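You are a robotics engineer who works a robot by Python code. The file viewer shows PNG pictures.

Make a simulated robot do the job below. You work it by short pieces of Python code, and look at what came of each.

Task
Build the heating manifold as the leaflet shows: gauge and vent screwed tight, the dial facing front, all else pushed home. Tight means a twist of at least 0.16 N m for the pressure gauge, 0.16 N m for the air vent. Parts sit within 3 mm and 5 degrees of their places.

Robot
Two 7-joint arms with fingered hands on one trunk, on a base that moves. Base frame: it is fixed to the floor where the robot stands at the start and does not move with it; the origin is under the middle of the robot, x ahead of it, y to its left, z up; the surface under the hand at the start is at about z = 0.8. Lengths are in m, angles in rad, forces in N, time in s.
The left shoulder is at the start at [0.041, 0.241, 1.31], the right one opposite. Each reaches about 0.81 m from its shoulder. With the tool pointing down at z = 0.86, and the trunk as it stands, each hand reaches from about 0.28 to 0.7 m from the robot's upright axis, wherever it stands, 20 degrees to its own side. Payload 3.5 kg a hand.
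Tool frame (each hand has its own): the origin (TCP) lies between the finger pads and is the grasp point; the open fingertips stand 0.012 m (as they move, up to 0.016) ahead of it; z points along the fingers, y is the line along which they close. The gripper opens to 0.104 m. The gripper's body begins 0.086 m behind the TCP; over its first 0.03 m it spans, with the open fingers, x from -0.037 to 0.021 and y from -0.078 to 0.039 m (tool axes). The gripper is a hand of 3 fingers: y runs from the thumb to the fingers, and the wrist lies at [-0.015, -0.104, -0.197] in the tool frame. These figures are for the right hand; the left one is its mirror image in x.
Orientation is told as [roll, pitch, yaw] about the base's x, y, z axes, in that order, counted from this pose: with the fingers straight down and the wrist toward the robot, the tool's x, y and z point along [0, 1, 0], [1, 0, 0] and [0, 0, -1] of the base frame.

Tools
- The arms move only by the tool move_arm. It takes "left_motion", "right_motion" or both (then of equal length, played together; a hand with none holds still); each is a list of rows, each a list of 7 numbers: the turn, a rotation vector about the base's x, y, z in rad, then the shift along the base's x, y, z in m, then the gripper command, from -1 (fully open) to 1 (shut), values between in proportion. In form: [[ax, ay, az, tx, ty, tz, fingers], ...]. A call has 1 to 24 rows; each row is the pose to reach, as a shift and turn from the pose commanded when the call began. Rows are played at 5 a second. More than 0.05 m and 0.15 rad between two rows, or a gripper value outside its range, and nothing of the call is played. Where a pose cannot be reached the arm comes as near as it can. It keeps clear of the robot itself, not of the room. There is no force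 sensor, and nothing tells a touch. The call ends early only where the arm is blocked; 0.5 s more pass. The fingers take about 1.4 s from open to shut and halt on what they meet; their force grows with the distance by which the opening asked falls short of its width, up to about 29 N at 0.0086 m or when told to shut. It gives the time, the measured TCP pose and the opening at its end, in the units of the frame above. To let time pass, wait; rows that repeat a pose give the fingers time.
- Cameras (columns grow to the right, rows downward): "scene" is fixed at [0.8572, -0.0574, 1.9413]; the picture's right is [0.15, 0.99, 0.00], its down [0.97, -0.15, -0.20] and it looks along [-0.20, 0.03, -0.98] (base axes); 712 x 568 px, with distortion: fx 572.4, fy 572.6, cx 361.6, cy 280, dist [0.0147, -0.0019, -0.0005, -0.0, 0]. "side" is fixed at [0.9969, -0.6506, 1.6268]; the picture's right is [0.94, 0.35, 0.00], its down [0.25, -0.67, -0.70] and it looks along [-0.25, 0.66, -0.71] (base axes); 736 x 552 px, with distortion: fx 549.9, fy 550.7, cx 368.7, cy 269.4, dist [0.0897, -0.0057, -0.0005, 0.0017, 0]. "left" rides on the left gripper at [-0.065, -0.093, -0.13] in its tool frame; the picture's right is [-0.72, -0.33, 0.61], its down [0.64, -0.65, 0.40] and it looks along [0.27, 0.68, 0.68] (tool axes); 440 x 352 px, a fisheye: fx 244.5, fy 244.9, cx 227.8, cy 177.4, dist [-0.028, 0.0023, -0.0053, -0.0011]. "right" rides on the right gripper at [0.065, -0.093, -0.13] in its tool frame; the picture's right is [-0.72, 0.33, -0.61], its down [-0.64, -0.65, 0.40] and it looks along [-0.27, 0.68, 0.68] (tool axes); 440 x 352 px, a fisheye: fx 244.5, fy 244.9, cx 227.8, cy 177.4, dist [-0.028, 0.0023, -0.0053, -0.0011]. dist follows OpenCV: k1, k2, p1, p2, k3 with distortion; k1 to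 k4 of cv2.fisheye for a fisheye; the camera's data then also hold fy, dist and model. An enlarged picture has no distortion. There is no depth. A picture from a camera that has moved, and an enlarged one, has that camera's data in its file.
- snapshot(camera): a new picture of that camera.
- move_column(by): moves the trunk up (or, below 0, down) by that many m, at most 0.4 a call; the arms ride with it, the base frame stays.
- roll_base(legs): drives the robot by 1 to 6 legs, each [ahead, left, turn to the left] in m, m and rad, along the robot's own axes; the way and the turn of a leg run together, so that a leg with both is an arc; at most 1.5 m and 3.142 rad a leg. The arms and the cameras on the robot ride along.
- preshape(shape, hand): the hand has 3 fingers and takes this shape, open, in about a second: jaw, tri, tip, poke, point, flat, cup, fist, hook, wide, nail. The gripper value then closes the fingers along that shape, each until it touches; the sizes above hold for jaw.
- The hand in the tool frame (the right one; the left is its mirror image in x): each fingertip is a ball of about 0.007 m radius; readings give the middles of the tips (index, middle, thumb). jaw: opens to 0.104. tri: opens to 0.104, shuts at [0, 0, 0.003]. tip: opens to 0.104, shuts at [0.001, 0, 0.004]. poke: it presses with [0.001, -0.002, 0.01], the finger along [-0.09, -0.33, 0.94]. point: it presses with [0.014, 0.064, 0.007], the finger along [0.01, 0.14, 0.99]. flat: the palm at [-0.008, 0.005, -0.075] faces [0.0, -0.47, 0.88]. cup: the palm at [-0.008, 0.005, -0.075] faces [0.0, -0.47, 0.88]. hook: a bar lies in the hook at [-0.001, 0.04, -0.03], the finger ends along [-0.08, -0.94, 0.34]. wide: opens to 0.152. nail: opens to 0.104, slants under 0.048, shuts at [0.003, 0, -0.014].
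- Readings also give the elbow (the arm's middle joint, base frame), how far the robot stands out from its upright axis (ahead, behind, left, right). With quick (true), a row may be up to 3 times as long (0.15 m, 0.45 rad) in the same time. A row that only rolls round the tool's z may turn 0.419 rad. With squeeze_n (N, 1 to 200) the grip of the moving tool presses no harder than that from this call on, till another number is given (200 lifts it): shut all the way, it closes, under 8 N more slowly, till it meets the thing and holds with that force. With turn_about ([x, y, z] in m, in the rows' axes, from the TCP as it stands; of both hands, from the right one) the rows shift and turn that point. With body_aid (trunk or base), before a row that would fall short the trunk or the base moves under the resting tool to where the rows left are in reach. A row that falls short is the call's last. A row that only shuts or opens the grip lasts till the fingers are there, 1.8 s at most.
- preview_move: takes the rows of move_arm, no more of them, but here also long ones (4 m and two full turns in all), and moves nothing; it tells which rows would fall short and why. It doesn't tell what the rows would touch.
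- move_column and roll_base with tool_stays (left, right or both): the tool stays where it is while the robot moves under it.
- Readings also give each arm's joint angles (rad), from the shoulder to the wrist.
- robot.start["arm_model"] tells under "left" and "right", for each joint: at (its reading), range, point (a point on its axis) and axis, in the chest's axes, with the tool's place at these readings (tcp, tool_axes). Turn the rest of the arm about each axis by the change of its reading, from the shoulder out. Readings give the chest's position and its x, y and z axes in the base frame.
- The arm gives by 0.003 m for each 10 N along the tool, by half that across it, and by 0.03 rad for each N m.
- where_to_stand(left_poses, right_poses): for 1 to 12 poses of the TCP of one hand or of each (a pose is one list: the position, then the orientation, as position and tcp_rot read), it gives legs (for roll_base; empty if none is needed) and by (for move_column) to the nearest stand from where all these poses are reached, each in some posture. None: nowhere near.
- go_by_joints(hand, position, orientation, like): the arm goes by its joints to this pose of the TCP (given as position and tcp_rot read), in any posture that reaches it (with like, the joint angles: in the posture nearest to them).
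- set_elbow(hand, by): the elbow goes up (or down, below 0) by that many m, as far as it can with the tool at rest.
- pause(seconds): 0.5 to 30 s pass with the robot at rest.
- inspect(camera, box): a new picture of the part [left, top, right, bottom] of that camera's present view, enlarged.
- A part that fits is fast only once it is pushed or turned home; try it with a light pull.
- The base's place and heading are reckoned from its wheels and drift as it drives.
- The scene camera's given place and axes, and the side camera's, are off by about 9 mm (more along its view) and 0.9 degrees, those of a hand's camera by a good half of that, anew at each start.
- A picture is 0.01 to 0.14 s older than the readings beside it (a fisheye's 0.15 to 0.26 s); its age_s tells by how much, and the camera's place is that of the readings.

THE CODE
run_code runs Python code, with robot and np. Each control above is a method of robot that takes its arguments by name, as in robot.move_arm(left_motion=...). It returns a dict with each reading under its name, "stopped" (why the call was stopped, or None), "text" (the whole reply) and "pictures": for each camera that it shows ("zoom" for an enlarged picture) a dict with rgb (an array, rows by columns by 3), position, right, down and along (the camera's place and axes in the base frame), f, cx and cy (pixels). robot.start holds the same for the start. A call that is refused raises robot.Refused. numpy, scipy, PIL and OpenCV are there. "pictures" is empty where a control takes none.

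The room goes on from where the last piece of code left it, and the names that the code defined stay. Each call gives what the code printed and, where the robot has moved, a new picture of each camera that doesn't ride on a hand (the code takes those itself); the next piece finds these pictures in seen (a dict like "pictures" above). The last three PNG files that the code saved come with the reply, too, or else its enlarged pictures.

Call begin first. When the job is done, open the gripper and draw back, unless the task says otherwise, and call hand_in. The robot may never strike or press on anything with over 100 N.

Request:
begin()

```text
The code runs in /workdir/runs/start0.
t: 0.0
left_position: [0.3622, 0.3531, 1.0695]
left_tcp_rot: [-0.001, 0.0, 0.0]
left_grip_width: 0.1039
left_shape: jaw
left_fingertips: [[-0.0061, 0.0586, 0.0035], [0.0112, 0.059, 0.0028], [0.0004, -0.0593, 0.0012]]
left_joint angles: [-0.115, 0.97, 0.298, 2.438, 0.855, -1.52, 0.55]
left_elbow: [0.0409, 0.4947, 1.1433]
right_position: [0.4687, -0.0588, 1.0883]
right_tcp_rot: [0.0, 0.002, 0.0]
right_grip_width: 0.1037
right_shape: jaw
right_fingertips: [[0.0061, 0.0582, 0.0028], [-0.011, 0.0591, 0.0035], [-0.0002, -0.0593, 0.0021]]
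right_joint angles: [0.731, 0.037, -0.634, 1.991, 0.049, -1.99, 0.651]
right_elbow: [0.2439, -0.2332, 1.0872]
trunk travel left (down, up): [-0.405, 0.349]
robot x, y, heading: [0.0019, -0.0011, -0.001]
stands out: [0.545, 0.24, 0.572, 0.306]
chest position: [0.0214, -0.0005, 1.3112]
chest axes: [[0.9983, 0.0, -0.0589], [0.0, 1.0, 0.0], [0.0589, 0.0, 0.9983]]
at 0 s; pictures: scene, side
```

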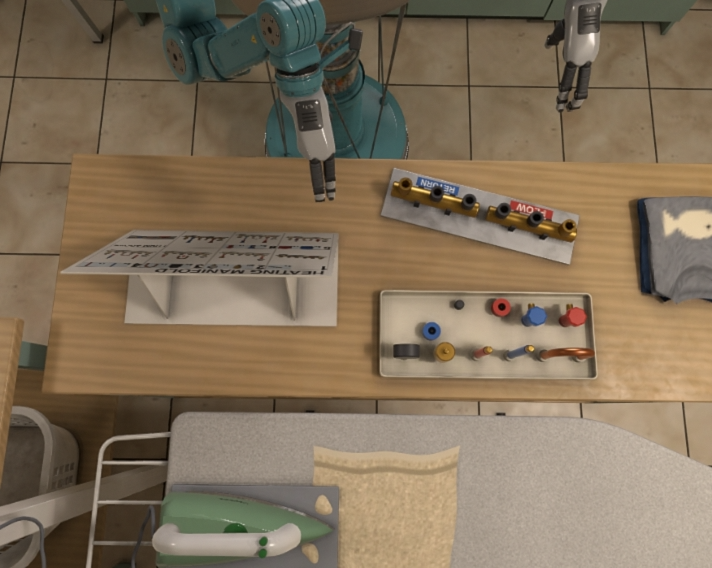

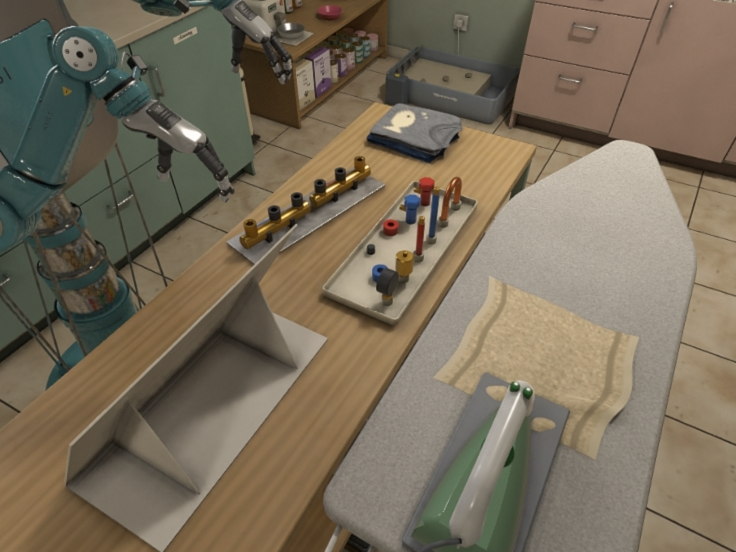

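```python
from PIL import Image
import cv2, json
print(robot.start.keys())
print(robot.start['arm_model'])
def save(p,name):
    Image.fromarray(np.asarray(p['rgb']).astype(np.uint8)).save(name)
r=robot.inspect(camera='scene',box=[50,210,350,340]); save(r['pictures']['zoom'],'a.png')
print({k:v for k,v in r['pictures']['zoom'].items() if k!='rgb'})
r=robot.inspect(camera='scene',box=[370,155,610,390]); save(r['pictures']['zoom'],'b.png')
r=robot.snapshot(camera='right'); save(r['pictures']['right'],'c.png')
print({k:v for k,v in r['pictures']['right'].items() if k!='rgb'})
print(r['text'])
```

```text
dict_keys(['stopped', 'text', 't', 'left_position', 'left_tcp_rot', 'left_grip_width', 'left_shape', 'left_fingertips', 'left_joint angles', 'left_elbow', 'right_position', 'right_tcp_rot', 'right_grip_width', 'right_shape', 'right_fingertips', 'right_joint angles', 'right_elbow', 'trunk travel left (down, up)', 'robot x, y, heading', 'stands out', 'chest position', 'chest axes', 'pictures', 'arm_model'])
{'left': {'at': [-0.11572, 0.97128, 0.29932, 2.43822, 0.85486, -1.51948, 0.54995], 'range': [[-1.15192, 2.96706], [-0.40143, 2.56563], [-2.56563, 2.56563], [0.03491, 2.51327], [-2.86234, 2.86234], [-2.00713, 2.00713], [-3.00197, 3.00197]], 'point': [[0.02, 0.1735, 0.0], [0.02, 0.2405, 0.0], [0.0141, 0.3152, -0.0507], [0.0284, 0.4943, -0.1653], [0.1094, 0.4668, -0.1272], [0.2384, 0.3679, -0.0301], [0.2741, 0.368, -0.072]], 'axis': [[0.0, -1.0, 0.0], [0.9933, 0.0, -0.1155], [0.0652, -0.8256, 0.5605], [0.2017, -0.5392, -0.8177], [-0.6818, 0.522, -0.5125], [-0.3982, -0.8525, -0.3387], [-0.6478, -0.0001, 0.7618]], 'slides': [False, False, False, False, False, False, False], 'tcp': [0.3543, 0.3529, -0.2209], 'tool_axes': [[0.0, 1.0, 0.0001], [0.9983, 0.0, 0.059], [0.059, 0.0001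, -0.9983]]}, 'right': {'at': [0.73059, 0.0363, -0.63268, 1.99072, 0.04904, -1.9902, 0.65153], 'range': [[-1.15192, 2.96706], [-0.40143, 2.56563], [-2.56563, 2.56563], [0.03491, 2.51327], [-2.86234, 2.86234], [-2.00713, 2.00713], [-3.00197, 3.00197]], 'point': [[0.02, -0.1735, 0.0], [0.02, -0.2405, 0.0], [0.0803, -0.2438, -0.0673], [0.2388, -0.2345, -0.2095], [0.2893, -0.1791, -0.1534], [0.3441, -0.0742, -0.0056], [0.3797, -0.0742, -0.0476]], 'axis': [[0.0, -1.0, 0.0], [-0.7448, 0.0, -0.6673], [0.6669, -0.0362, -0.7443], [0.4209, -0.8059, 0.4164], [0.2896, 0.5544, 0.7803], [0.4626, -0.7947, 0.393], [0.6475, 0.0001, -0.7621]], 'slides': [False, False, False, False, False, False, False], 'tcp': [0.4599, -0.0591, -0.1965], 'tool_axes': [[-0.0005, 1.0, -0.0004], [0.9983, 0.0005, 0.0584], [0.0584, -0.0003, -0.9983]]}}
{'position': array([ 0.8572, -0.0574,  1.9413]), 'right': array([0.1481, 0.989 , 0.    ]), 'down': array([ 0.9691, -0.1451, -0.1993]), 'along': array([-0.1971,  0.0295, -0.9799]), 'f': 1364.4, 'cx': 739.6, 'cy': 297.1, 'age_s': 0.082}
{'position': array([0.3756, 0.0052, 1.2177]), 'right': array([ 0.3273, -0.7188,  0.6134]), 'down': array([-0.6525, -0.6415, -0.4035]), 'along': array([ 0.6835, -0.2681, -0.6789]), 'f': 244.5, 'cx': 227.8, 'cy': 177.4, 'fy': 244.9, 'dist': array([-0.028 ,  0.0023, -0.0053, -0.0011]), 'model': 'fisheye', 'age_s': 0.19}
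taken
at 0 s; pictures: a.png, b.png, c.png
```

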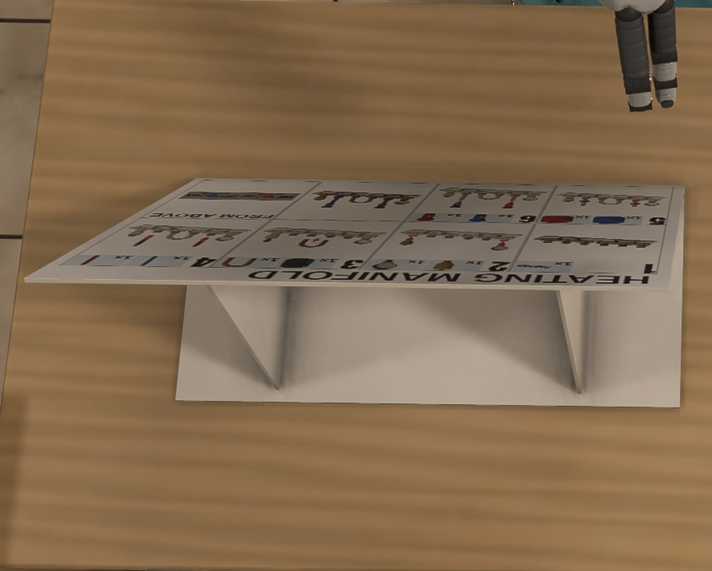

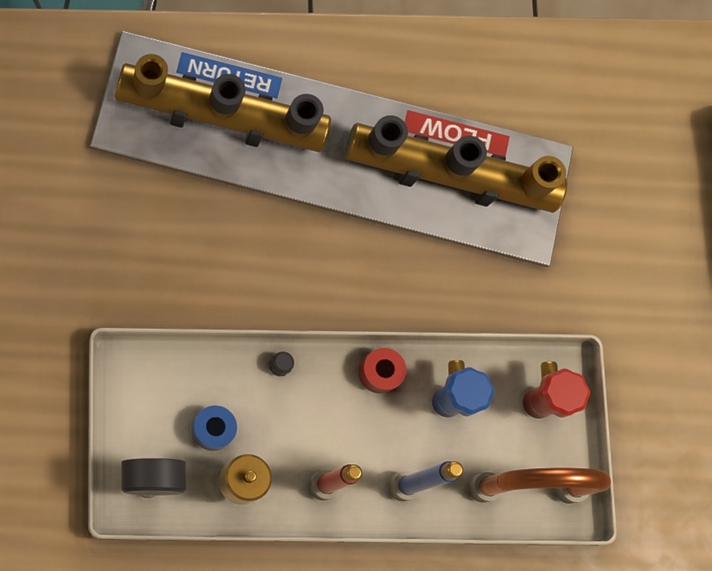

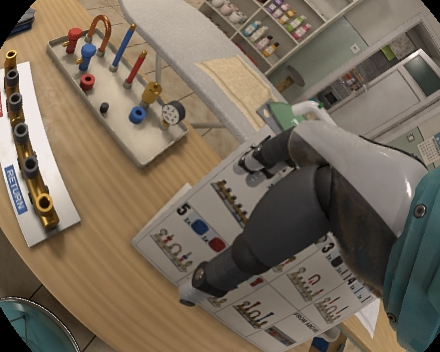

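```python
from scipy.spatial.transform import Rotation as Rot
R0=np.array([[0,1,0],[1,0,0],[0,0,-1.]]).T
def rpy2R(rpy): return Rot.from_euler('xyz',rpy).as_matrix()@R0
def R2rpy(R): return Rot.from_matrix(R@R0.T).as_euler('xyz')
def ray(p,u,v):
    f=p['f']; fy=p.get('fy',f)
    if p.get('model')=='fisheye':
        K=np.array([[f,0,p['cx']],[0,fy,p['cy']],[0,0,1.]])
        xy=cv2.fisheye.undistortPoints(np.array([[[u,v]]],float),K,np.array(p['dist'],float))[0,0]
    elif 'dist' in p and p['dist'] is not None:
        K=np.array([[f,0,p['cx']],[0,fy,p['cy']],[0,0,1.]])
        xy=cv2.undistortPoints(np.array([[[u,v]]],float),K,np.array(p['dist'],float))[0,0]
    else:
        xy=np.array([(u-p['cx'])/f,(v-p['cy'])/fy])
    d=np.array(p['right'])*xy[0]+np.array(p['down'])*xy[1]+np.array(p['along'])
    return np.array(p['position'],float), d/np.linalg.norm(d)
def onz(p,u,v,z):
    o,d=ray(p,u,v); return o+d*(z-o[2])/d[2]
def proj(p,X):
    X=np.asarray(X,float)-np.array(p['position'])
    M=np.linalg.inv(np.array([p['right'],p['down'],p['along']]).T)
    c=M@X
    f=p['f']; fy=p.get('fy',f)
    if p.get('model')=='fisheye':
        r=np.hypot(c[0],c[1]); th=np.arctan2(r,c[2]); k=p['dist']
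        td=th*(1+k[0]*th**2+k[1]*th**4+k[2]*th**6+k[3]*th**8)
        return np.array([p['cx']+f*td*c[0]/r,p['cy']+fy*td*c[1]/r])
    x,y=c[0]/c[2],c[1]/c[2]
    if 'dist' in p and p['dist'] is not None:
        k1,k2,p1,p2,k3=p['dist']; r2=x*x+y*y; s=1+k1*r2+k2*r2**2+k3*r2**3
        x,y=x*s+2*p1*x*y+p2*(r2+2*x*x), y*s+p1*(r2+2*y*y)+2*p2*x*y
    return np.array([p['cx']+f*x,p['cy']+fy*y])
def tri(rays):
    A=np.zeros((3,3));b=np.zeros(3)
    for o,d in rays:
        P=np.eye(3)-np.outer(d,d);A+=P;b+=P@o
    X=np.linalg.solve(A,b)
    return X,[float(np.linalg.norm(np.cross(X-o,d))) for o,d in rays]
np.set_printoptions(precision=4,suppress=True,linewidth=160)
def zoom(cam,box,name=None):
    r=robot.inspect(camera=cam,box=[int(b) for b in box]); p=r['pictures']['zoom']
    if name: save(p,name)
    return p
def snap(cam,name=None):
    r=robot.snapshot(camera=cam); p=r['pictures'][cam]
    if name: save(p,name)
    return p
z=zoom('right',[120,130,380,352],'a.png')
z=zoom('side',[220,140,490,330],'b.png')
z=snap('left','c.png')
sc=robot.start['pictures']['scene']; sd=robot.start['pictures']['side']
print({k:v for k,v in sc.items() if k!='rgb'})
print({k:v for k,v in sd.items() if k!='rgb'})
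print(tri([ray(sc,335,276),ray(sd,297,226)]))
print(tri([ray(sc,337,325),ray(sd,326,339)]))
print(onz(sc,338,234,0.8),onz(sc,132,231,0.8))
```

```text
{'position': array([ 0.8572, -0.0574,  1.9413]), 'right': array([0.1481, 0.989 , 0.    ]), 'down': array([ 0.9691, -0.1451, -0.1993]), 'along': array([-0.1971,  0.0295, -0.9799]), 'f': 572.4, 'cx': 361.6, 'cy': 280.0, 'fy': 572.6, 'dist': array([ 0.0147, -0.0019, -0.0005, -0.    ,  0.    ]), 'model': 'radial', 'age_s': 0.082}
{'position': array([ 0.9969, -0.6506,  1.6268]), 'right': array([0.9357, 0.3528, 0.    ]), 'down': array([ 0.2515, -0.6672, -0.7011]), 'along': array([-0.2473,  0.656 , -0.713 ]), 'f': 549.9, 'cx': 368.7, 'cy': 269.4, 'fy': 550.7, 'dist': array([ 0.0897, -0.0057, -0.0005,  0.0017,  0.    ]), 'model': 'radial', 'age_s': 0.092}
(array([ 0.6622, -0.0728,  1.0536]), [0.00398661620137119, 0.0039866162013711195])
(array([ 0.7054, -0.0873,  0.7995]), [0.0060217141201857035, 0.006021714120185594])
[ 0.5244 -0.0569  0.8   ] [ 0.4554 -0.4768  0.8   ]
at 0 s; pictures: a.png, b.png, c.png
```

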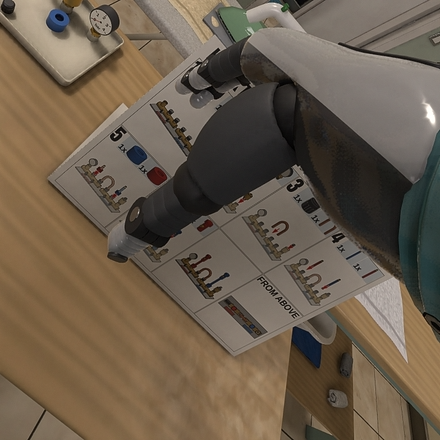

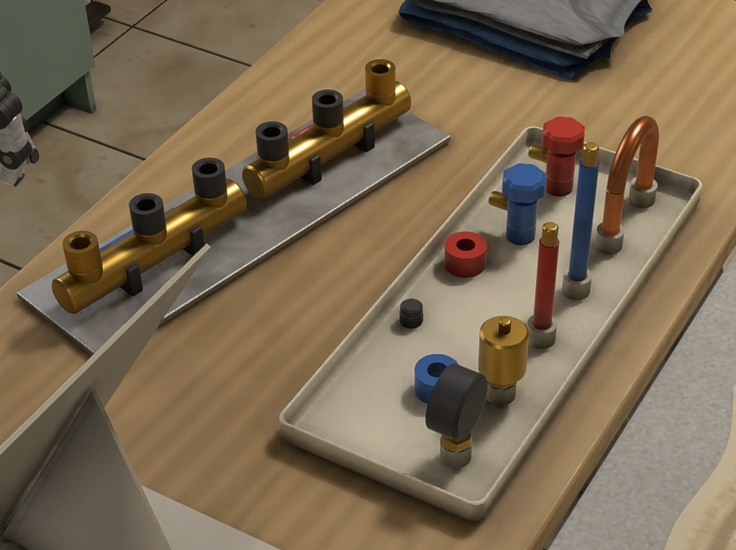

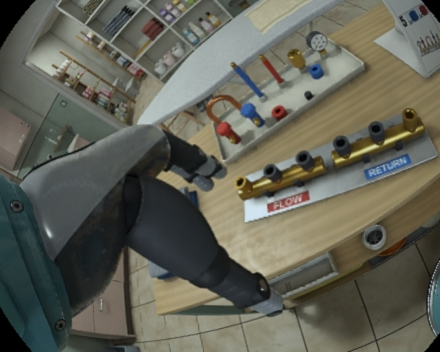

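```python
S={'last':robot.start}
G={'left':-1.0,'right':-1.0}
def upd(r):
    if 'left_position' in r: S['last']=r
    return r
def pose(h):
    r=S['last']; return np.array(r[h+'_position'],float), rpy2R(r[h+'_tcp_rot'])
def show(h):
    r=S['last']; print(h,'t',r['t'],'pos',r[h+'_position'],'rot',r[h+'_tcp_rot'],'w',r[h+'_grip_width'],'j',r[h+'_joint angles'],'stop',r['stopped'])
def mkrows(dp,rv,g,step=0.04,astep=0.13,nmin=1):
    n=int(max(nmin,np.ceil(np.linalg.norm(dp)/step),np.ceil(np.linalg.norm(rv)/astep)))
    return [list(map(float,np.r_[rv*(i+1)/n,dp*(i+1)/n,g])) for i in range(n)]
def rel(h,dp=(0,0,0),rv=(0,0,0),g=None,step=0.04,astep=0.13,nmin=1,**kw):
    if g is None: g=G[h]
    G[h]=g
    dp=np.array(dp,float); rv=np.array(rv,float)
    n=int(max(nmin,np.ceil(np.linalg.norm(dp)/step),np.ceil(np.linalg.norm(rv)/astep)))
    k=int(np.ceil(n/24))
    for i in range(k):
        rows=mkrows(dp/k,rv/k,g,step,astep,int(np.ceil(nmin/k)))
        r=upd(robot.move_arm(**{h+'_motion':rows},**kw))
        if r['stopped']: print('STOPPED',r['stopped']); break
    return r
def goto(h,p,R=None,**kw):
    p0,Rc=pose(h)
    if R is None: R=Rc
    R=np.array(R)
    if R.shape==(3,): R=rpy2R(R)
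    rv=Rot.from_matrix(R@Rc.T).as_rotvec()
    return rel(h,np.array(p)-p0,rv,**kw)
def prev(h,p,R):
    p0,Rc=pose(h); R=np.array(R)
    if R.shape==(3,): R=rpy2R(R)
    rv=Rot.from_matrix(R@Rc.T).as_rotvec()
    r=robot.preview_move(**{h+'_motion':[list(map(float,np.r_[rv,np.array(p)-p0,G[h]]))]})
    return r['text']
print(prev('right',[0.36,-0.35,1.02],[0,-0.35,-0.47]))
r=goto('right',[0.36,-0.35,1.02],[0,-0.35,-0.47]); print(r['text'])
p=snap('right','a.png')
```

```text
right hand would fall short: row 1 (row 1: joint 4 at its end (1 is at the shoulder); short by 0.103 m and 0.192 rad; the last pose is in reach with the trunk moved by 0.05 m; with body_aid the robot looks for a place from which the rows are in reach)
right fingertips at the last pose, as now bent (base frame): [[0.412, -0.37, 1.037], [0.406, -0.386, 1.036], [0.311, -0.326, 0.997]]
t: 1.7
left_position: [0.3625, 0.3534, 1.0692]
left_tcp_rot: [-0.001, 0.0, 0.0]
left_grip_width: 0.1039
left_shape: jaw
left_fingertips: [[-0.0061, 0.0586, 0.0035], [0.0112, 0.059, 0.0028], [0.0004, -0.0593, 0.0012]]
left_joint angles: [-0.117, 0.97, 0.298, 2.438, 0.853, -1.518, 0.55]
left_elbow: [0.0412, 0.4928, 1.1441]
right_position: [0.3959, -0.2594, 1.0385]
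right_tcp_rot: [-0.016, -0.241, -0.319]
right_grip_width: 0.1037
right_shape: jaw
right_fingertips: [[0.0061, 0.0582, 0.0028], [-0.011, 0.0591, 0.0035], [-0.0002, -0.0593, 0.0021]]
right_joint angles: [0.147, 0.585, -0.386, 2.51, -0.098, -1.744, 0.862]
right_elbow: [0.0883, -0.4008, 1.0574]
right hand out of reach, approached as far as the arm can: row 6 (row 6: joint 4 at its end (1 is at the shoulder); short by 0.02 m and 0.035 rad)
right joints allow a turn about the tool's z of: [0.873, 0.0]
trunk travel left (down, up): [-0.405, 0.349]
robot x, y, heading: [0.0019, -0.0011, -0.001]
stands out: [0.464, 0.24, 0.572, 0.469]
chest position: [0.0217, -0.0001, 1.3117]
chest axes: [[0.9983, 0.0, -0.0589], [-0.0001, 1.0, -0.0003], [0.0589, 0.0003, 0.9983]]
at 2 s; pictures: scene, side, a.png
```

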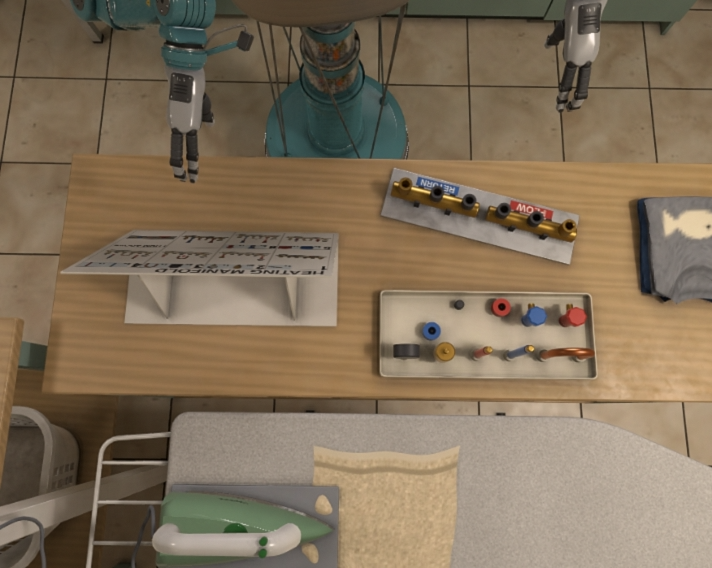

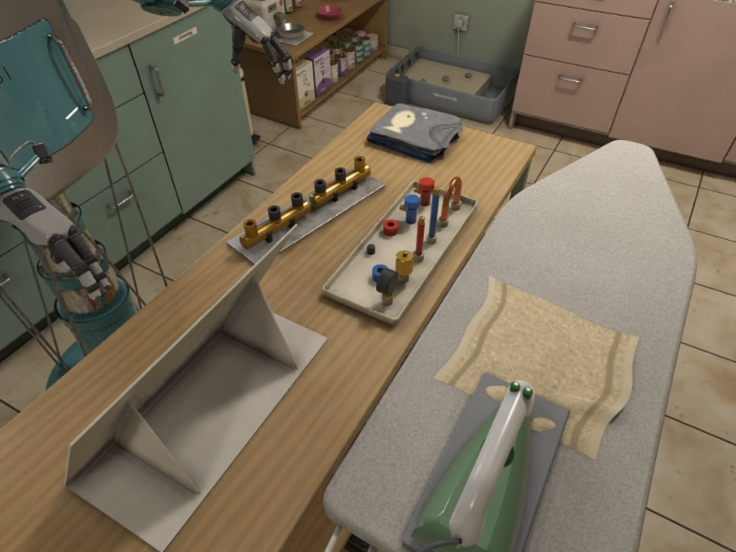

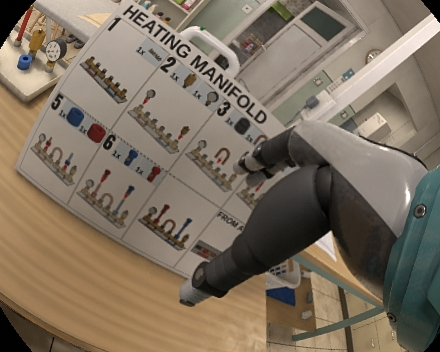

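```python
def projN(p,X):
    X=np.asarray(X,float)-np.array(p['position'])
    M=np.linalg.inv(np.array([p['right'],p['down'],p['along']]).T)
    c=X@M.T
    f=p['f']; fy=p.get('fy',f)
    if p.get('model')=='fisheye':
        r=np.hypot(c[...,0],c[...,1])+1e-12; th=np.arctan2(r,c[...,2]); k=p['dist']
        td=th*(1+k[0]*th**2+k[1]*th**4+k[2]*th**6+k[3]*th**8)
        return np.stack([p['cx']+f*td*c[...,0]/r,p['cy']+fy*td*c[...,1]/r],-1)
    x,y=c[...,0]/c[...,2],c[...,1]/c[...,2]
    if 'dist' in p and p['dist'] is not None:
        k1,k2,p1,p2,k3=p['dist']; r2=x*x+y*y; s=1+k1*r2+k2*r2**2+k3*r2**3
        x,y=x*s+2*p1*x*y+p2*(r2+2*x*x), y*s+p1*(r2+2*y*y)+2*p2*x*y
    return np.stack([p['cx']+f*x,p['cy']+fy*y],-1)
def warp(p,O,U,V,W,H):
    uu,vv=np.meshgrid(np.arange(W)/W,np.arange(H)/H)
    X=O+uu[...,None]*U+vv[...,None]*V
    m=projN(p,X).astype(np.float32)
    return cv2.remap(np.asarray(p['rgb']).astype(np.uint8),m[...,0],m[...,1],cv2.INTER_CUBIC)
BL=np.array([0.526,-0.056,0.80]);BR=np.array([0.457,-0.477,0.80]);TL=np.array([0.662,-0.076,1.054])
def planeview(cam,O,U,V,W,H,pad=4):
    p=snap(cam)
    c=projN(p,np.array([O,O+U,O+V,O+U+V]))
    lo=c.min(0)-pad;hi=c.max(0)+pad
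    hh,ww=p['rgb'].shape[:2]
    box=[max(0,lo[0]),max(0,lo[1]),min(ww,hi[0]),min(hh,hi[1])]
    z=zoom(cam,box)
    return warp(z,O,U,V,W,H)
def panel(i,j,W=600):
    U=(BR-BL)/4;V=(BL-TL)
    O=TL+U*(i-0.06)+V*(0.08+0.45*j)
    return planeview('right',O,U*1.12,V*0.49,W,int(W*1.19))
ims=[panel(0,0),panel(1,0),panel(2,0),panel(0,1),panel(1,1),panel(2,1)]
Image.fromarray(np.hstack(ims[:2])).save('a.png')
Image.fromarray(np.hstack(ims[2:4])).save('b.png')
Image.fromarray(np.hstack(ims[4:])).save('c.png')
```

```text
at 2 s; pictures: a.png, b.png, c.png
```

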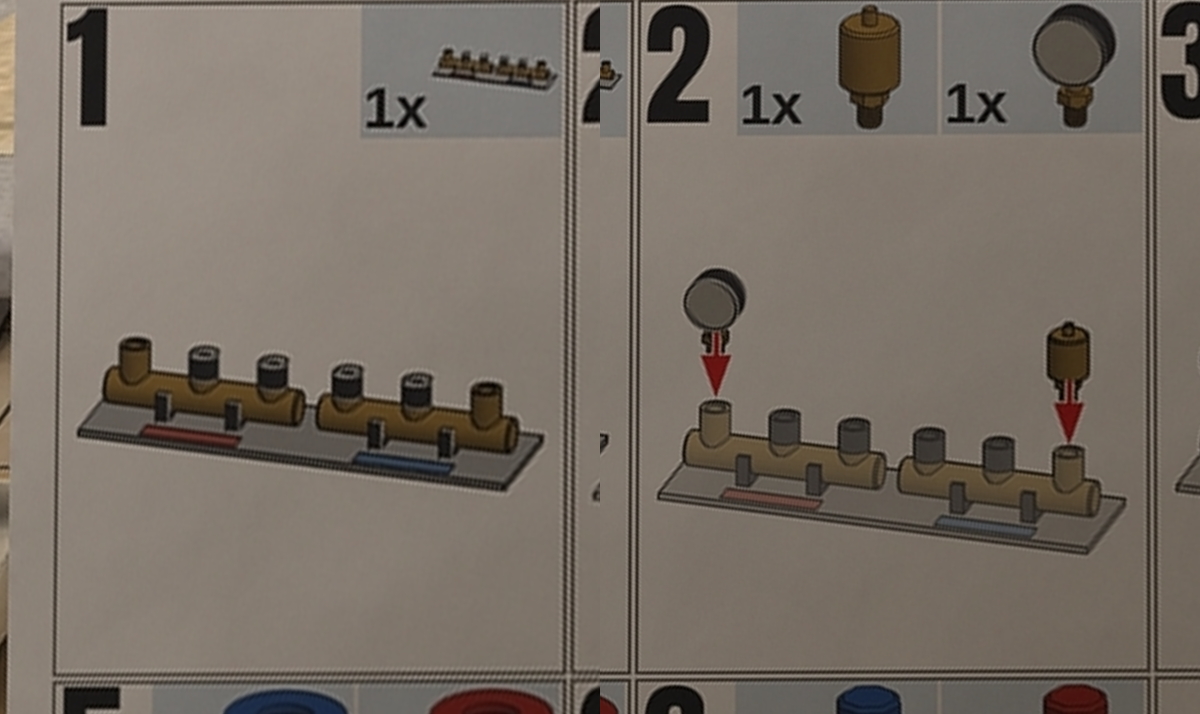

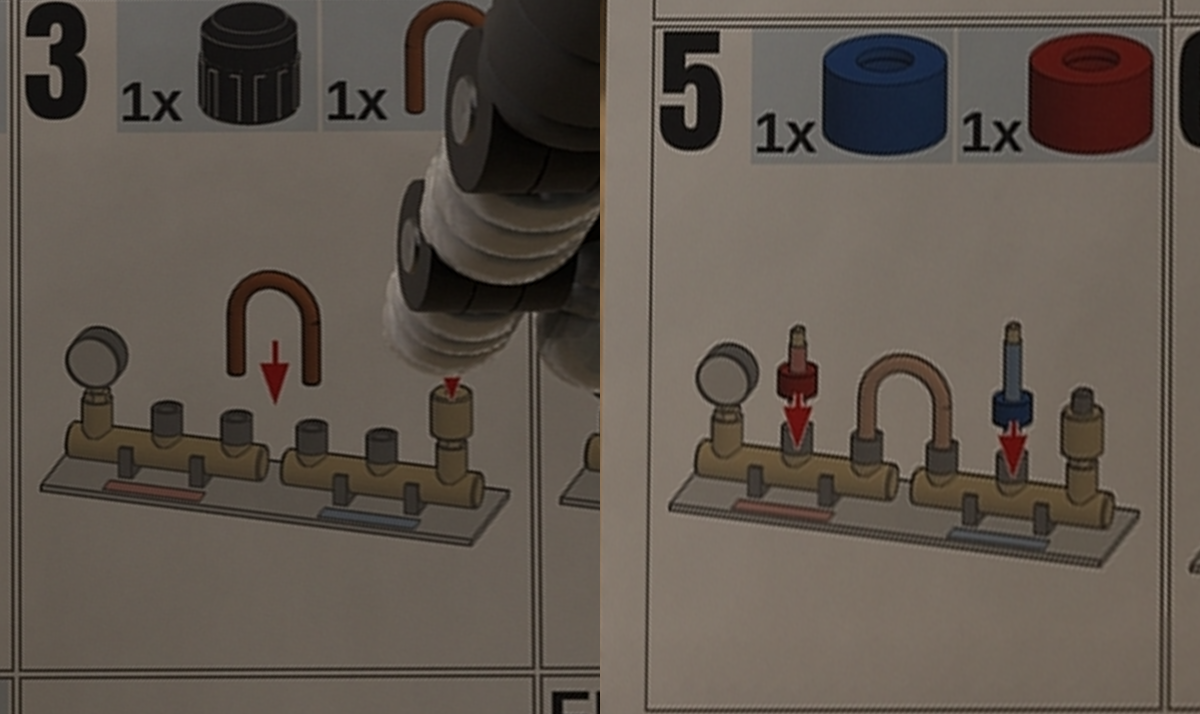

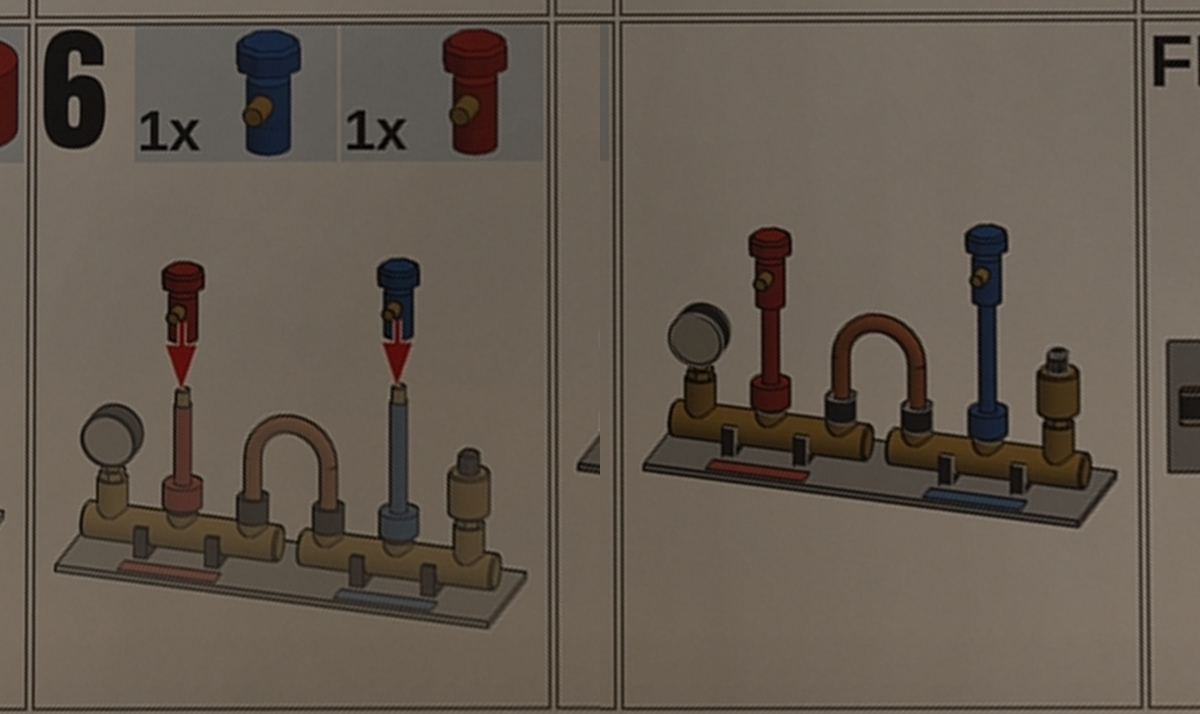

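```python
print(prev('right',[0.39,-0.40,1.04],[0,-0.2,-0.75]))
r=goto('right',[0.39,-0.40,1.04],[0,-0.2,-0.75]); show('right')
ims=[panel(2,0),panel(3,0),panel(2,1),panel(3,1)]
Image.fromarray(np.hstack(ims[:2])).save('a.png')
Image.fromarray(np.hstack(ims[2:4])).save('b.png')
p=snap('right','c.png')
```

```text
every row is in reach
right fingertips at the last pose, as now bent (base frame): [[0.436, -0.435, 1.05], [0.425, -0.448, 1.049], [0.348, -0.361, 1.027]]
right t 3.0 pos [0.3906, -0.3992, 1.0399] rot [-0.006, -0.195, -0.751] w 0.1037 j [0.037, 0.684, -0.007, 2.393, 0.012, -1.803, 0.984] stop None
at 3 s; pictures: scene, side, a.png, b.png, c.png
```

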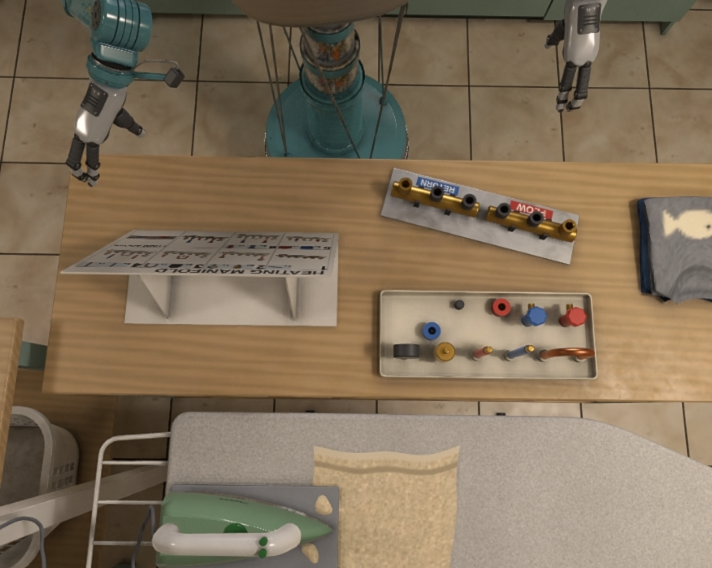

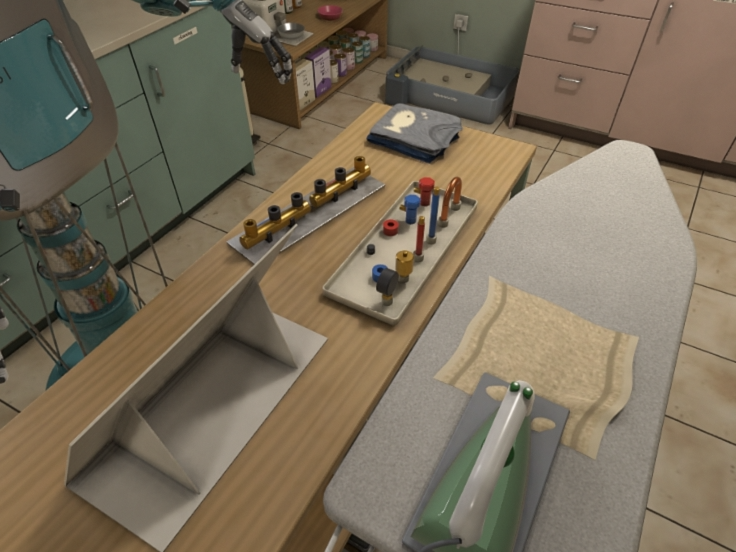

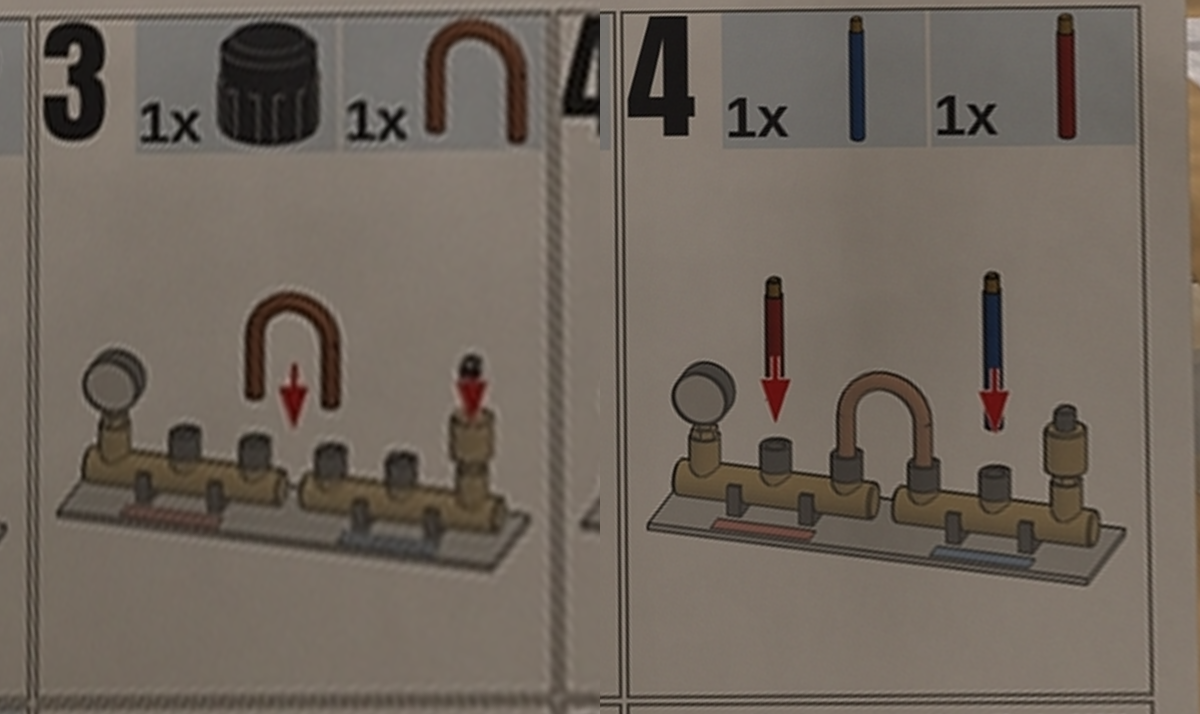

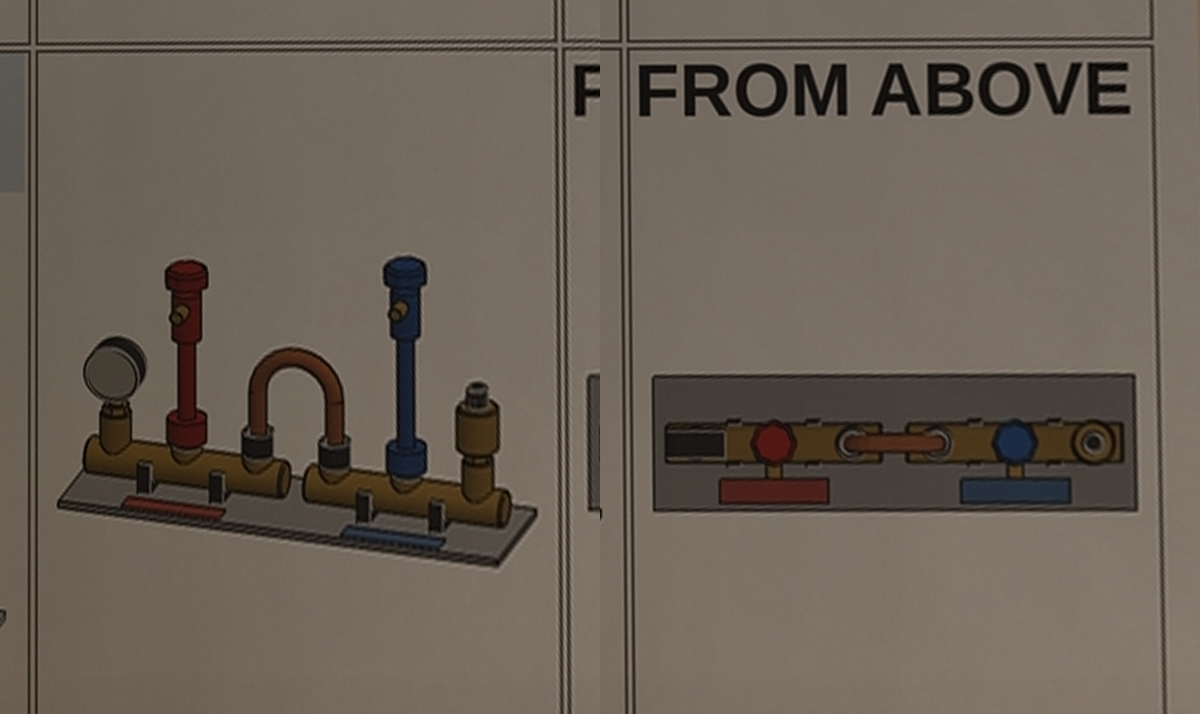

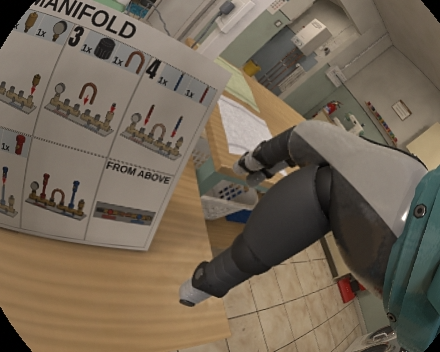

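```python
import time
zs1=zoom('scene',[380,160,490,248],'a.png'); zs2=zoom('scene',[480,180,590,268],'b.png')
zA=zoom('scene',[370,155,610,390]); zB=zoom('side',[220,140,490,330])
pts={'p6':((151,68),(79,241)),'p5':((228,91),(146,202)),'p4':((306,110),(209,166)),'p3':((388,131),(272,130)),'p2':((467,152),(327,98)),'p1':((548,173),(380,66)),
'vent':((250,476),(504,321)),'rp':((353,472),(550,226)),'bp':((454,469),(591,146)),'rv':((565,392),(564,128)),'bv':((470,391),(524,175)),'rc':((384,369),(466,244)),'bc':((215,426),(436,368)),'cap':((282,362),(412,305)),
'pl_a':((549,265),(450,138)),'pl_b':((124,31),(17,296))}
for k,(a,b) in pts.items():
    X,e=tri([ray(zA,*a),ray(zB,*b)]); print(k,X,np.round(e[0],4))
```

```text
p6 [0.4557 0.088  0.8682] 0.005
p5 [0.4844 0.146  0.8705] 0.0058
p4 [0.5098 0.2059 0.8697] 0.0055
p3 [0.5374 0.2682 0.8698] 0.0052
p2 [0.563  0.3276 0.8689] 0.0061
p1 [0.5891 0.3877 0.8694] 0.0069
vent [0.7932 0.1074 0.8801] 0.0061
rp [0.8037 0.1768 0.9172] 0.0058
bp [0.8137 0.2418 0.9462] 0.0058
rv [0.764  0.3638 0.8653] 0.0066
bv [0.7522 0.2904 0.8661] 0.0069
rc [0.721  0.2388 0.8247] 0.0063
bc [0.7468 0.0949 0.8272] 0.0061
cap [0.7033 0.1588 0.821 ] 0.0056
pl_a [0.6512 0.4001 0.7994] 0.0068
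pl_b [0.3915 0.0798 0.7967] 0.0055
at 3 s; pictures: a.png, b.png
```

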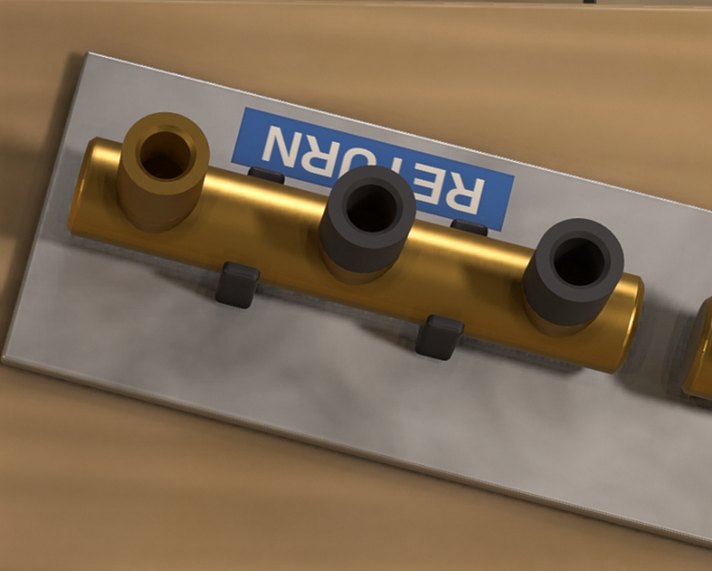

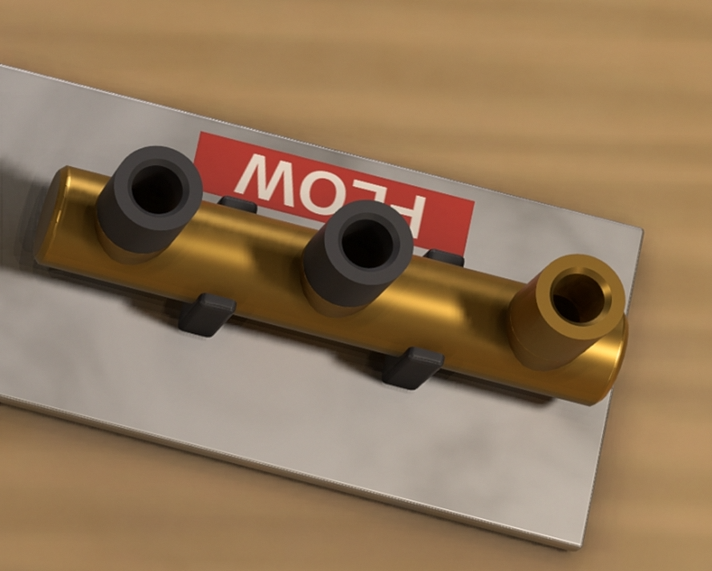

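```python
for u,v in [(74,155),(265,157),(410,160),(700,163),(44,392),(700,403)]: print((u,v),onz(sc,u,v,0.8))
AM=robot.start['arm_model']
def fk(h,q,full=False):
    m=AM[h]; R=np.eye(3); t=np.zeros(3); pts=[];axs=[]
    for i in range(7):
        a=np.array(m['axis'][i]);a/=np.linalg.norm(a); p=np.array(m['point'][i])
        pts.append(R@p+t); axs.append(R@a)
        Ri=Rot.from_rotvec(a*(q[i]-m['at'][i])).as_matrix()
        t=t+R@(p-Ri@p); R=R@Ri
    P=R@np.array(m['tcp'])+t; RR=R@np.array(m['tool_axes']).T
    return (P,RR,np.array(pts),np.array(axs)) if full else (P,RR)
def chest():
    r=S['last']; return np.array(r['chest position']),np.array(r['chest axes']).T
c,Rc=chest()
P,RR=fk('right',S['last']['right_joint angles']); print(c+Rc@P,R2rpy(Rc@RR)); show('right')
z=zoom('left',[230,200,440,352],'a.png')
z=zoom('side',[0,150,260,400],'b.png')
print(robot.where_to_stand(right_poses=[[0.79,0.04,0.87,0,0,-0.16],[0.79,0.107,0.87,0,0,-0.16],[0.456,0.088,0.92,0,0,0.5],[0.456,0.088,0.92,0,0,-0.9]],left_poses=[[0.83,0.38,0.89,0,0,-0.16],[0.589,0.388,0.92,0,0,0.4],[0.589,0.388,0.92,0,0,-1.0]])['text'])
```

```text
(74, 155) [ 0.2703 -0.5859  0.8   ]
(265, 157) [ 0.3336 -0.1866  0.8   ]
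(410, 160) [0.3858 0.1171 0.8   ]
(700, 163) [0.4845 0.7206 0.8   ]
(44, 392) [ 0.7563 -0.668   0.8   ]
(700, 403) [0.9658 0.5901 0.8   ]
[ 0.391  -0.3998  1.04  ] [-0.0067 -0.1964 -0.7507]
right t 3.0 pos [0.3906, -0.3992, 1.0399] rot [-0.006, -0.195, -0.751] w 0.1037 j [0.037, 0.684, -0.007, 2.393, 0.012, -1.803, 0.984] stop None
legs: [[0.075, 0.3, 0.0]]
by: -0.4
at 3 s; pictures: scene, side, a.png, b.png
```

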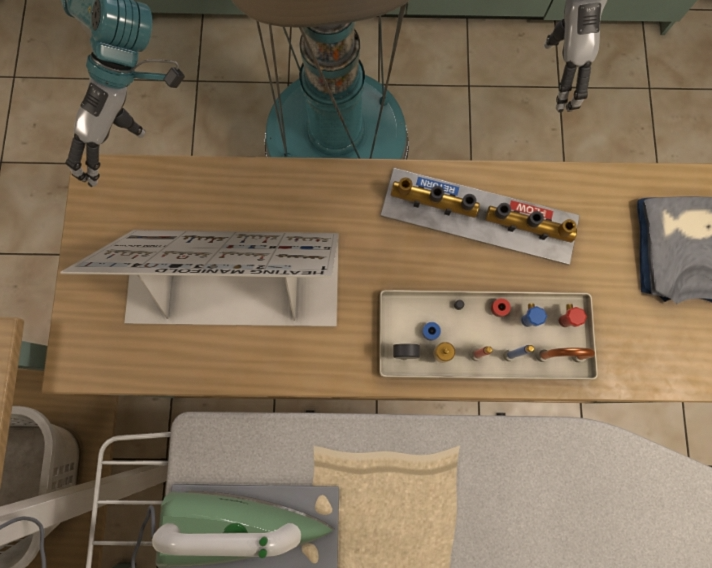

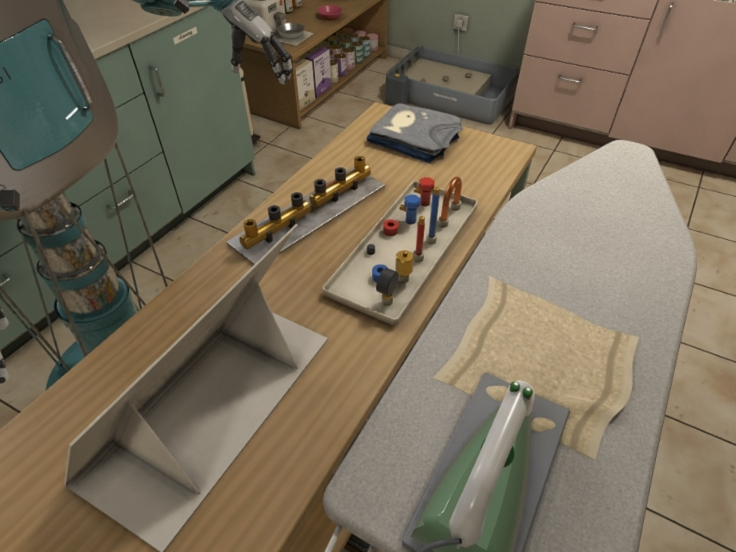

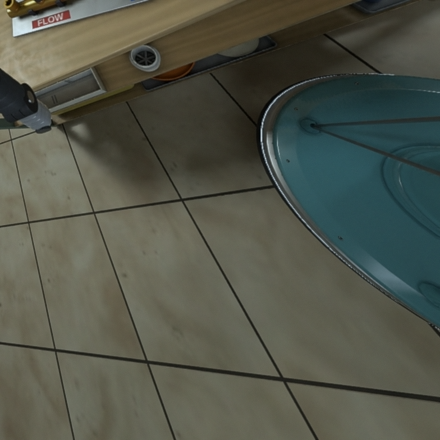

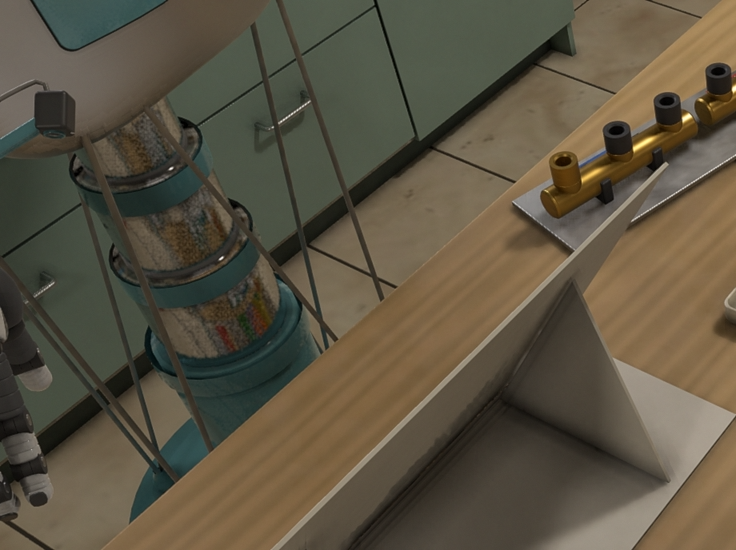

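```python
from scipy.optimize import least_squares
AX={h:np.array(AM[h]['axis'])/np.linalg.norm(AM[h]['axis'],axis=1)[:,None] for h in AM}
def rodr(a,t):
    K=np.array([[0,-a[2],a[1]],[a[2],0,-a[0]],[-a[1],a[0],0]]); return np.eye(3)+np.sin(t)*K+(1-np.cos(t))*K@K
def fkJ(h,q):
    m=AM[h]; R=np.eye(3); t=np.zeros(3); pts=[];axs=[]
    for i in range(7):
        a=AX[h][i]; p=np.array(m['point'][i])
        pts.append(R@p+t); axs.append(R@a)
        Ri=rodr(a,q[i]-m['at'][i]); t=t+R@(p-Ri@p); R=R@Ri
    P=R@np.array(m['tcp'])+t; RR=R@np.array(m['tool_axes']).T
    pts=np.array(pts);axs=np.array(axs)
    return P,RR,np.vstack([np.cross(axs,P-pts).T,axs.T]),pts
def ik(h,P,R,q0,it=60,marg=0.04):
    rg=np.array(AM[h]['range']); lo=rg[:,0]+marg; hi=rg[:,1]-marg; q=np.clip(np.array(q0,float),lo,hi)
    W=np.array([1,1,1,.3,.3,.3])
    for k in range(it):
        p,r,J,_=fkJ(h,q); e=np.r_[P-p,Rot.from_matrix(R@r.T).as_rotvec()]*W
        if np.linalg.norm(e)<3e-4: return q,True
        J=J*W[:,None]; free=np.ones(7,bool)
        for _ in range(3):
            Jf=J*free; dq=Jf.T@np.linalg.solve(Jf@Jf.T+1e-4*np.eye(6),e)
            bad=((q<=lo)&(dq<0))|((q>=hi)&(dq>0))
            if not (bad&free).any(): break
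            free&=~bad
        s=min(1,0.3/(np.abs(dq).max()+1e-9)); q=np.clip(q+s*dq,lo,hi)
    return q,False
QH={'right':[0.5,0.5,-0.3,1.5,0.0,-1.4,0.6],'left':[0.5,0.5,0.3,1.5,0.0,-1.4,0.0]}
def yawrange(h,X,c,Rc,y0):
    def T(y): return Rc.T@(np.array(X)-c),Rc.T@rpy2R([0,0,y])
    q,ok=ik(h,*T(y0),QH[h],it=100)
    if not ok: return None
    out=[]
    for s in(-1,1):
        y=y0;qq=q
        while abs(y-y0)<3:
            qq,ok=ik(h,*T(y+s*0.15),qq,it=25)
            if not ok or qq[1]<0.0: break
            y+=s*0.15
        out.append(round(y,2))
    return out
T0=time.time()
tg={'g':(0.78,0.035,0.87),'v':(0.793,0.107,0.86),'bp':(0.81,0.24,0.93),'U':(0.83,0.35,0.89),'rc':(0.72,0.24,0.82),'p1':(0.589,0.388,0.92),'p2hi':(0.563,0.328,1.05),'p5hi':(0.484,0.146,1.05),'p6':(0.456,0.088,0.91)}
for (bx,by,bh,dz) in [(0.12,0.25,-0.16,0),(0.13,0.36,-0.16,0),(0.13,0.36,-0.3,0),(0.13,0.36,-0.3,-0.08)]:
    Rb=Rot.from_euler('z',bh).as_matrix(); cc=np.array([bx,by,dz])+Rb@np.array([0.0214,0,1.311]); RR=Rb@Rc
    print(bx,by,bh,dz)
    for h in('right','left'):
        sh=cc+RR@np.array([0.02,0.24 if h=='left' else -0.24,0])
        print(' ',h,{k:yawrange(h,X,cc,RR,np.arctan2(X[1]-sh[1],X[0]-sh[0])) for k,X in tg.items()})
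print(time.time()-T0)
```

```text
0.12 0.25 -0.16 0
  right {'g': None, 'v': None, 'bp': None, 'U': None, 'rc': None, 'p1': [np.float64(0.69), np.float64(0.69)], 'p2hi': [np.float64(0.63), np.float64(0.63)], 'p5hi': [np.float64(-1.28), np.float64(3.52)], 'p6': [np.float64(-0.66), np.float64(3.39)]}
  left {'g': None, 'v': None, 'bp': [np.float64(-0.37), np.float64(-0.37)], 'U': None, 'rc': [np.float64(-0.43), np.float64(-0.43)], 'p1': [np.float64(-3.38), np.float64(-0.23)], 'p2hi': [np.float64(-3.55), np.float64(-0.4)], 'p5hi': [np.float64(-0.87), np.float64(-0.87)], 'p6': [np.float64(-0.99), np.float64(-0.99)]}
0.13 0.36 -0.16 0
  right {'g': None, 'v': None, 'bp': None, 'U': None, 'rc': [np.float64(0.21), np.float64(0.21)], 'p1': [np.float64(0.54), np.float64(0.54)], 'p2hi': [np.float64(0.46), np.float64(1.81)], 'p5hi': [np.float64(-1.42), np.float64(3.23)], 'p6': [np.float64(-1.14), np.float64(3.06)]}
  left {'g': None, 'v': None, 'bp': None, 'U': None, 'rc': None, 'p1': [np.float64(-3.19), np.float64(-0.49)], 'p2hi': [np.float64(-0.64), np.float64(-0.64)], 'p5hi': [np.float64(-1.02), np.float64(-1.02)], 'p6': [np.float64(-1.11), np.float64(-1.11)]}
0.13 0.36 -0.3 0
  right {'g': None, 'v': None, 'bp': None, 'U': None, 'rc': None, 'p1': [np.float64(0.5), np.float64(0.5)], 'p2hi': [np.float64(0.42), np.float64(0.42)], 'p5hi': [np.float64(-1.58), np.float64(3.22)], 'p6': [np.float64(-0.99), np.float64(3.06)]}
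  left {'g': None, 'v': None, 'bp': None, 'U': [np.float64(-0.67), np.float64(-0.37)], 'rc': [np.float64(-0.61), np.float64(-0.61)], 'p1': [np.float64(-3.65), np.float64(-0.5)], 'p2hi': [np.float64(-0.66), np.float64(-0.66)], 'p5hi': [np.float64(-1.06), np.float64(-1.06)], 'p6': [np.float64(-1.16), np.float64(-1.16)]}
0.13 0.36 -0.3 -0.08
  right {'g': None, 'v': None, 'bp': None, 'U': None, 'rc': [np.float64(0.19), np.float64(0.19)], 'p1': [np.float64(0.5), np.float64(0.5)], 'p2hi': [np.float64(0.42), np.float64(0.42)], 'p5hi': [np.float64(-1.88), np.float64(3.22)], 'p6': [np.float64(-0.84), np.float64(3.06)]}
  left {'g': None, 'v': None, 'bp': [np.float64(-0.53), np.float64(-0.53)], 'U': [np.float64(-0.97), np.float64(-0.37)], 'rc': [np.float64(-0.61), np.float64(-0.61)], 'p1': [np.float64(-3.65), np.float64(-0.5)], 'p2hi': [np.float64(-3.81), np.float64(1.29)], 'p5hi': [np.float64(-1.06), np.float64(-1.06)], 'p6': [np.float64(-1.16), np.float64(-1.16)]}
2.7065300941467285
at 3 s; pictures: none, as the robot has not moved
```

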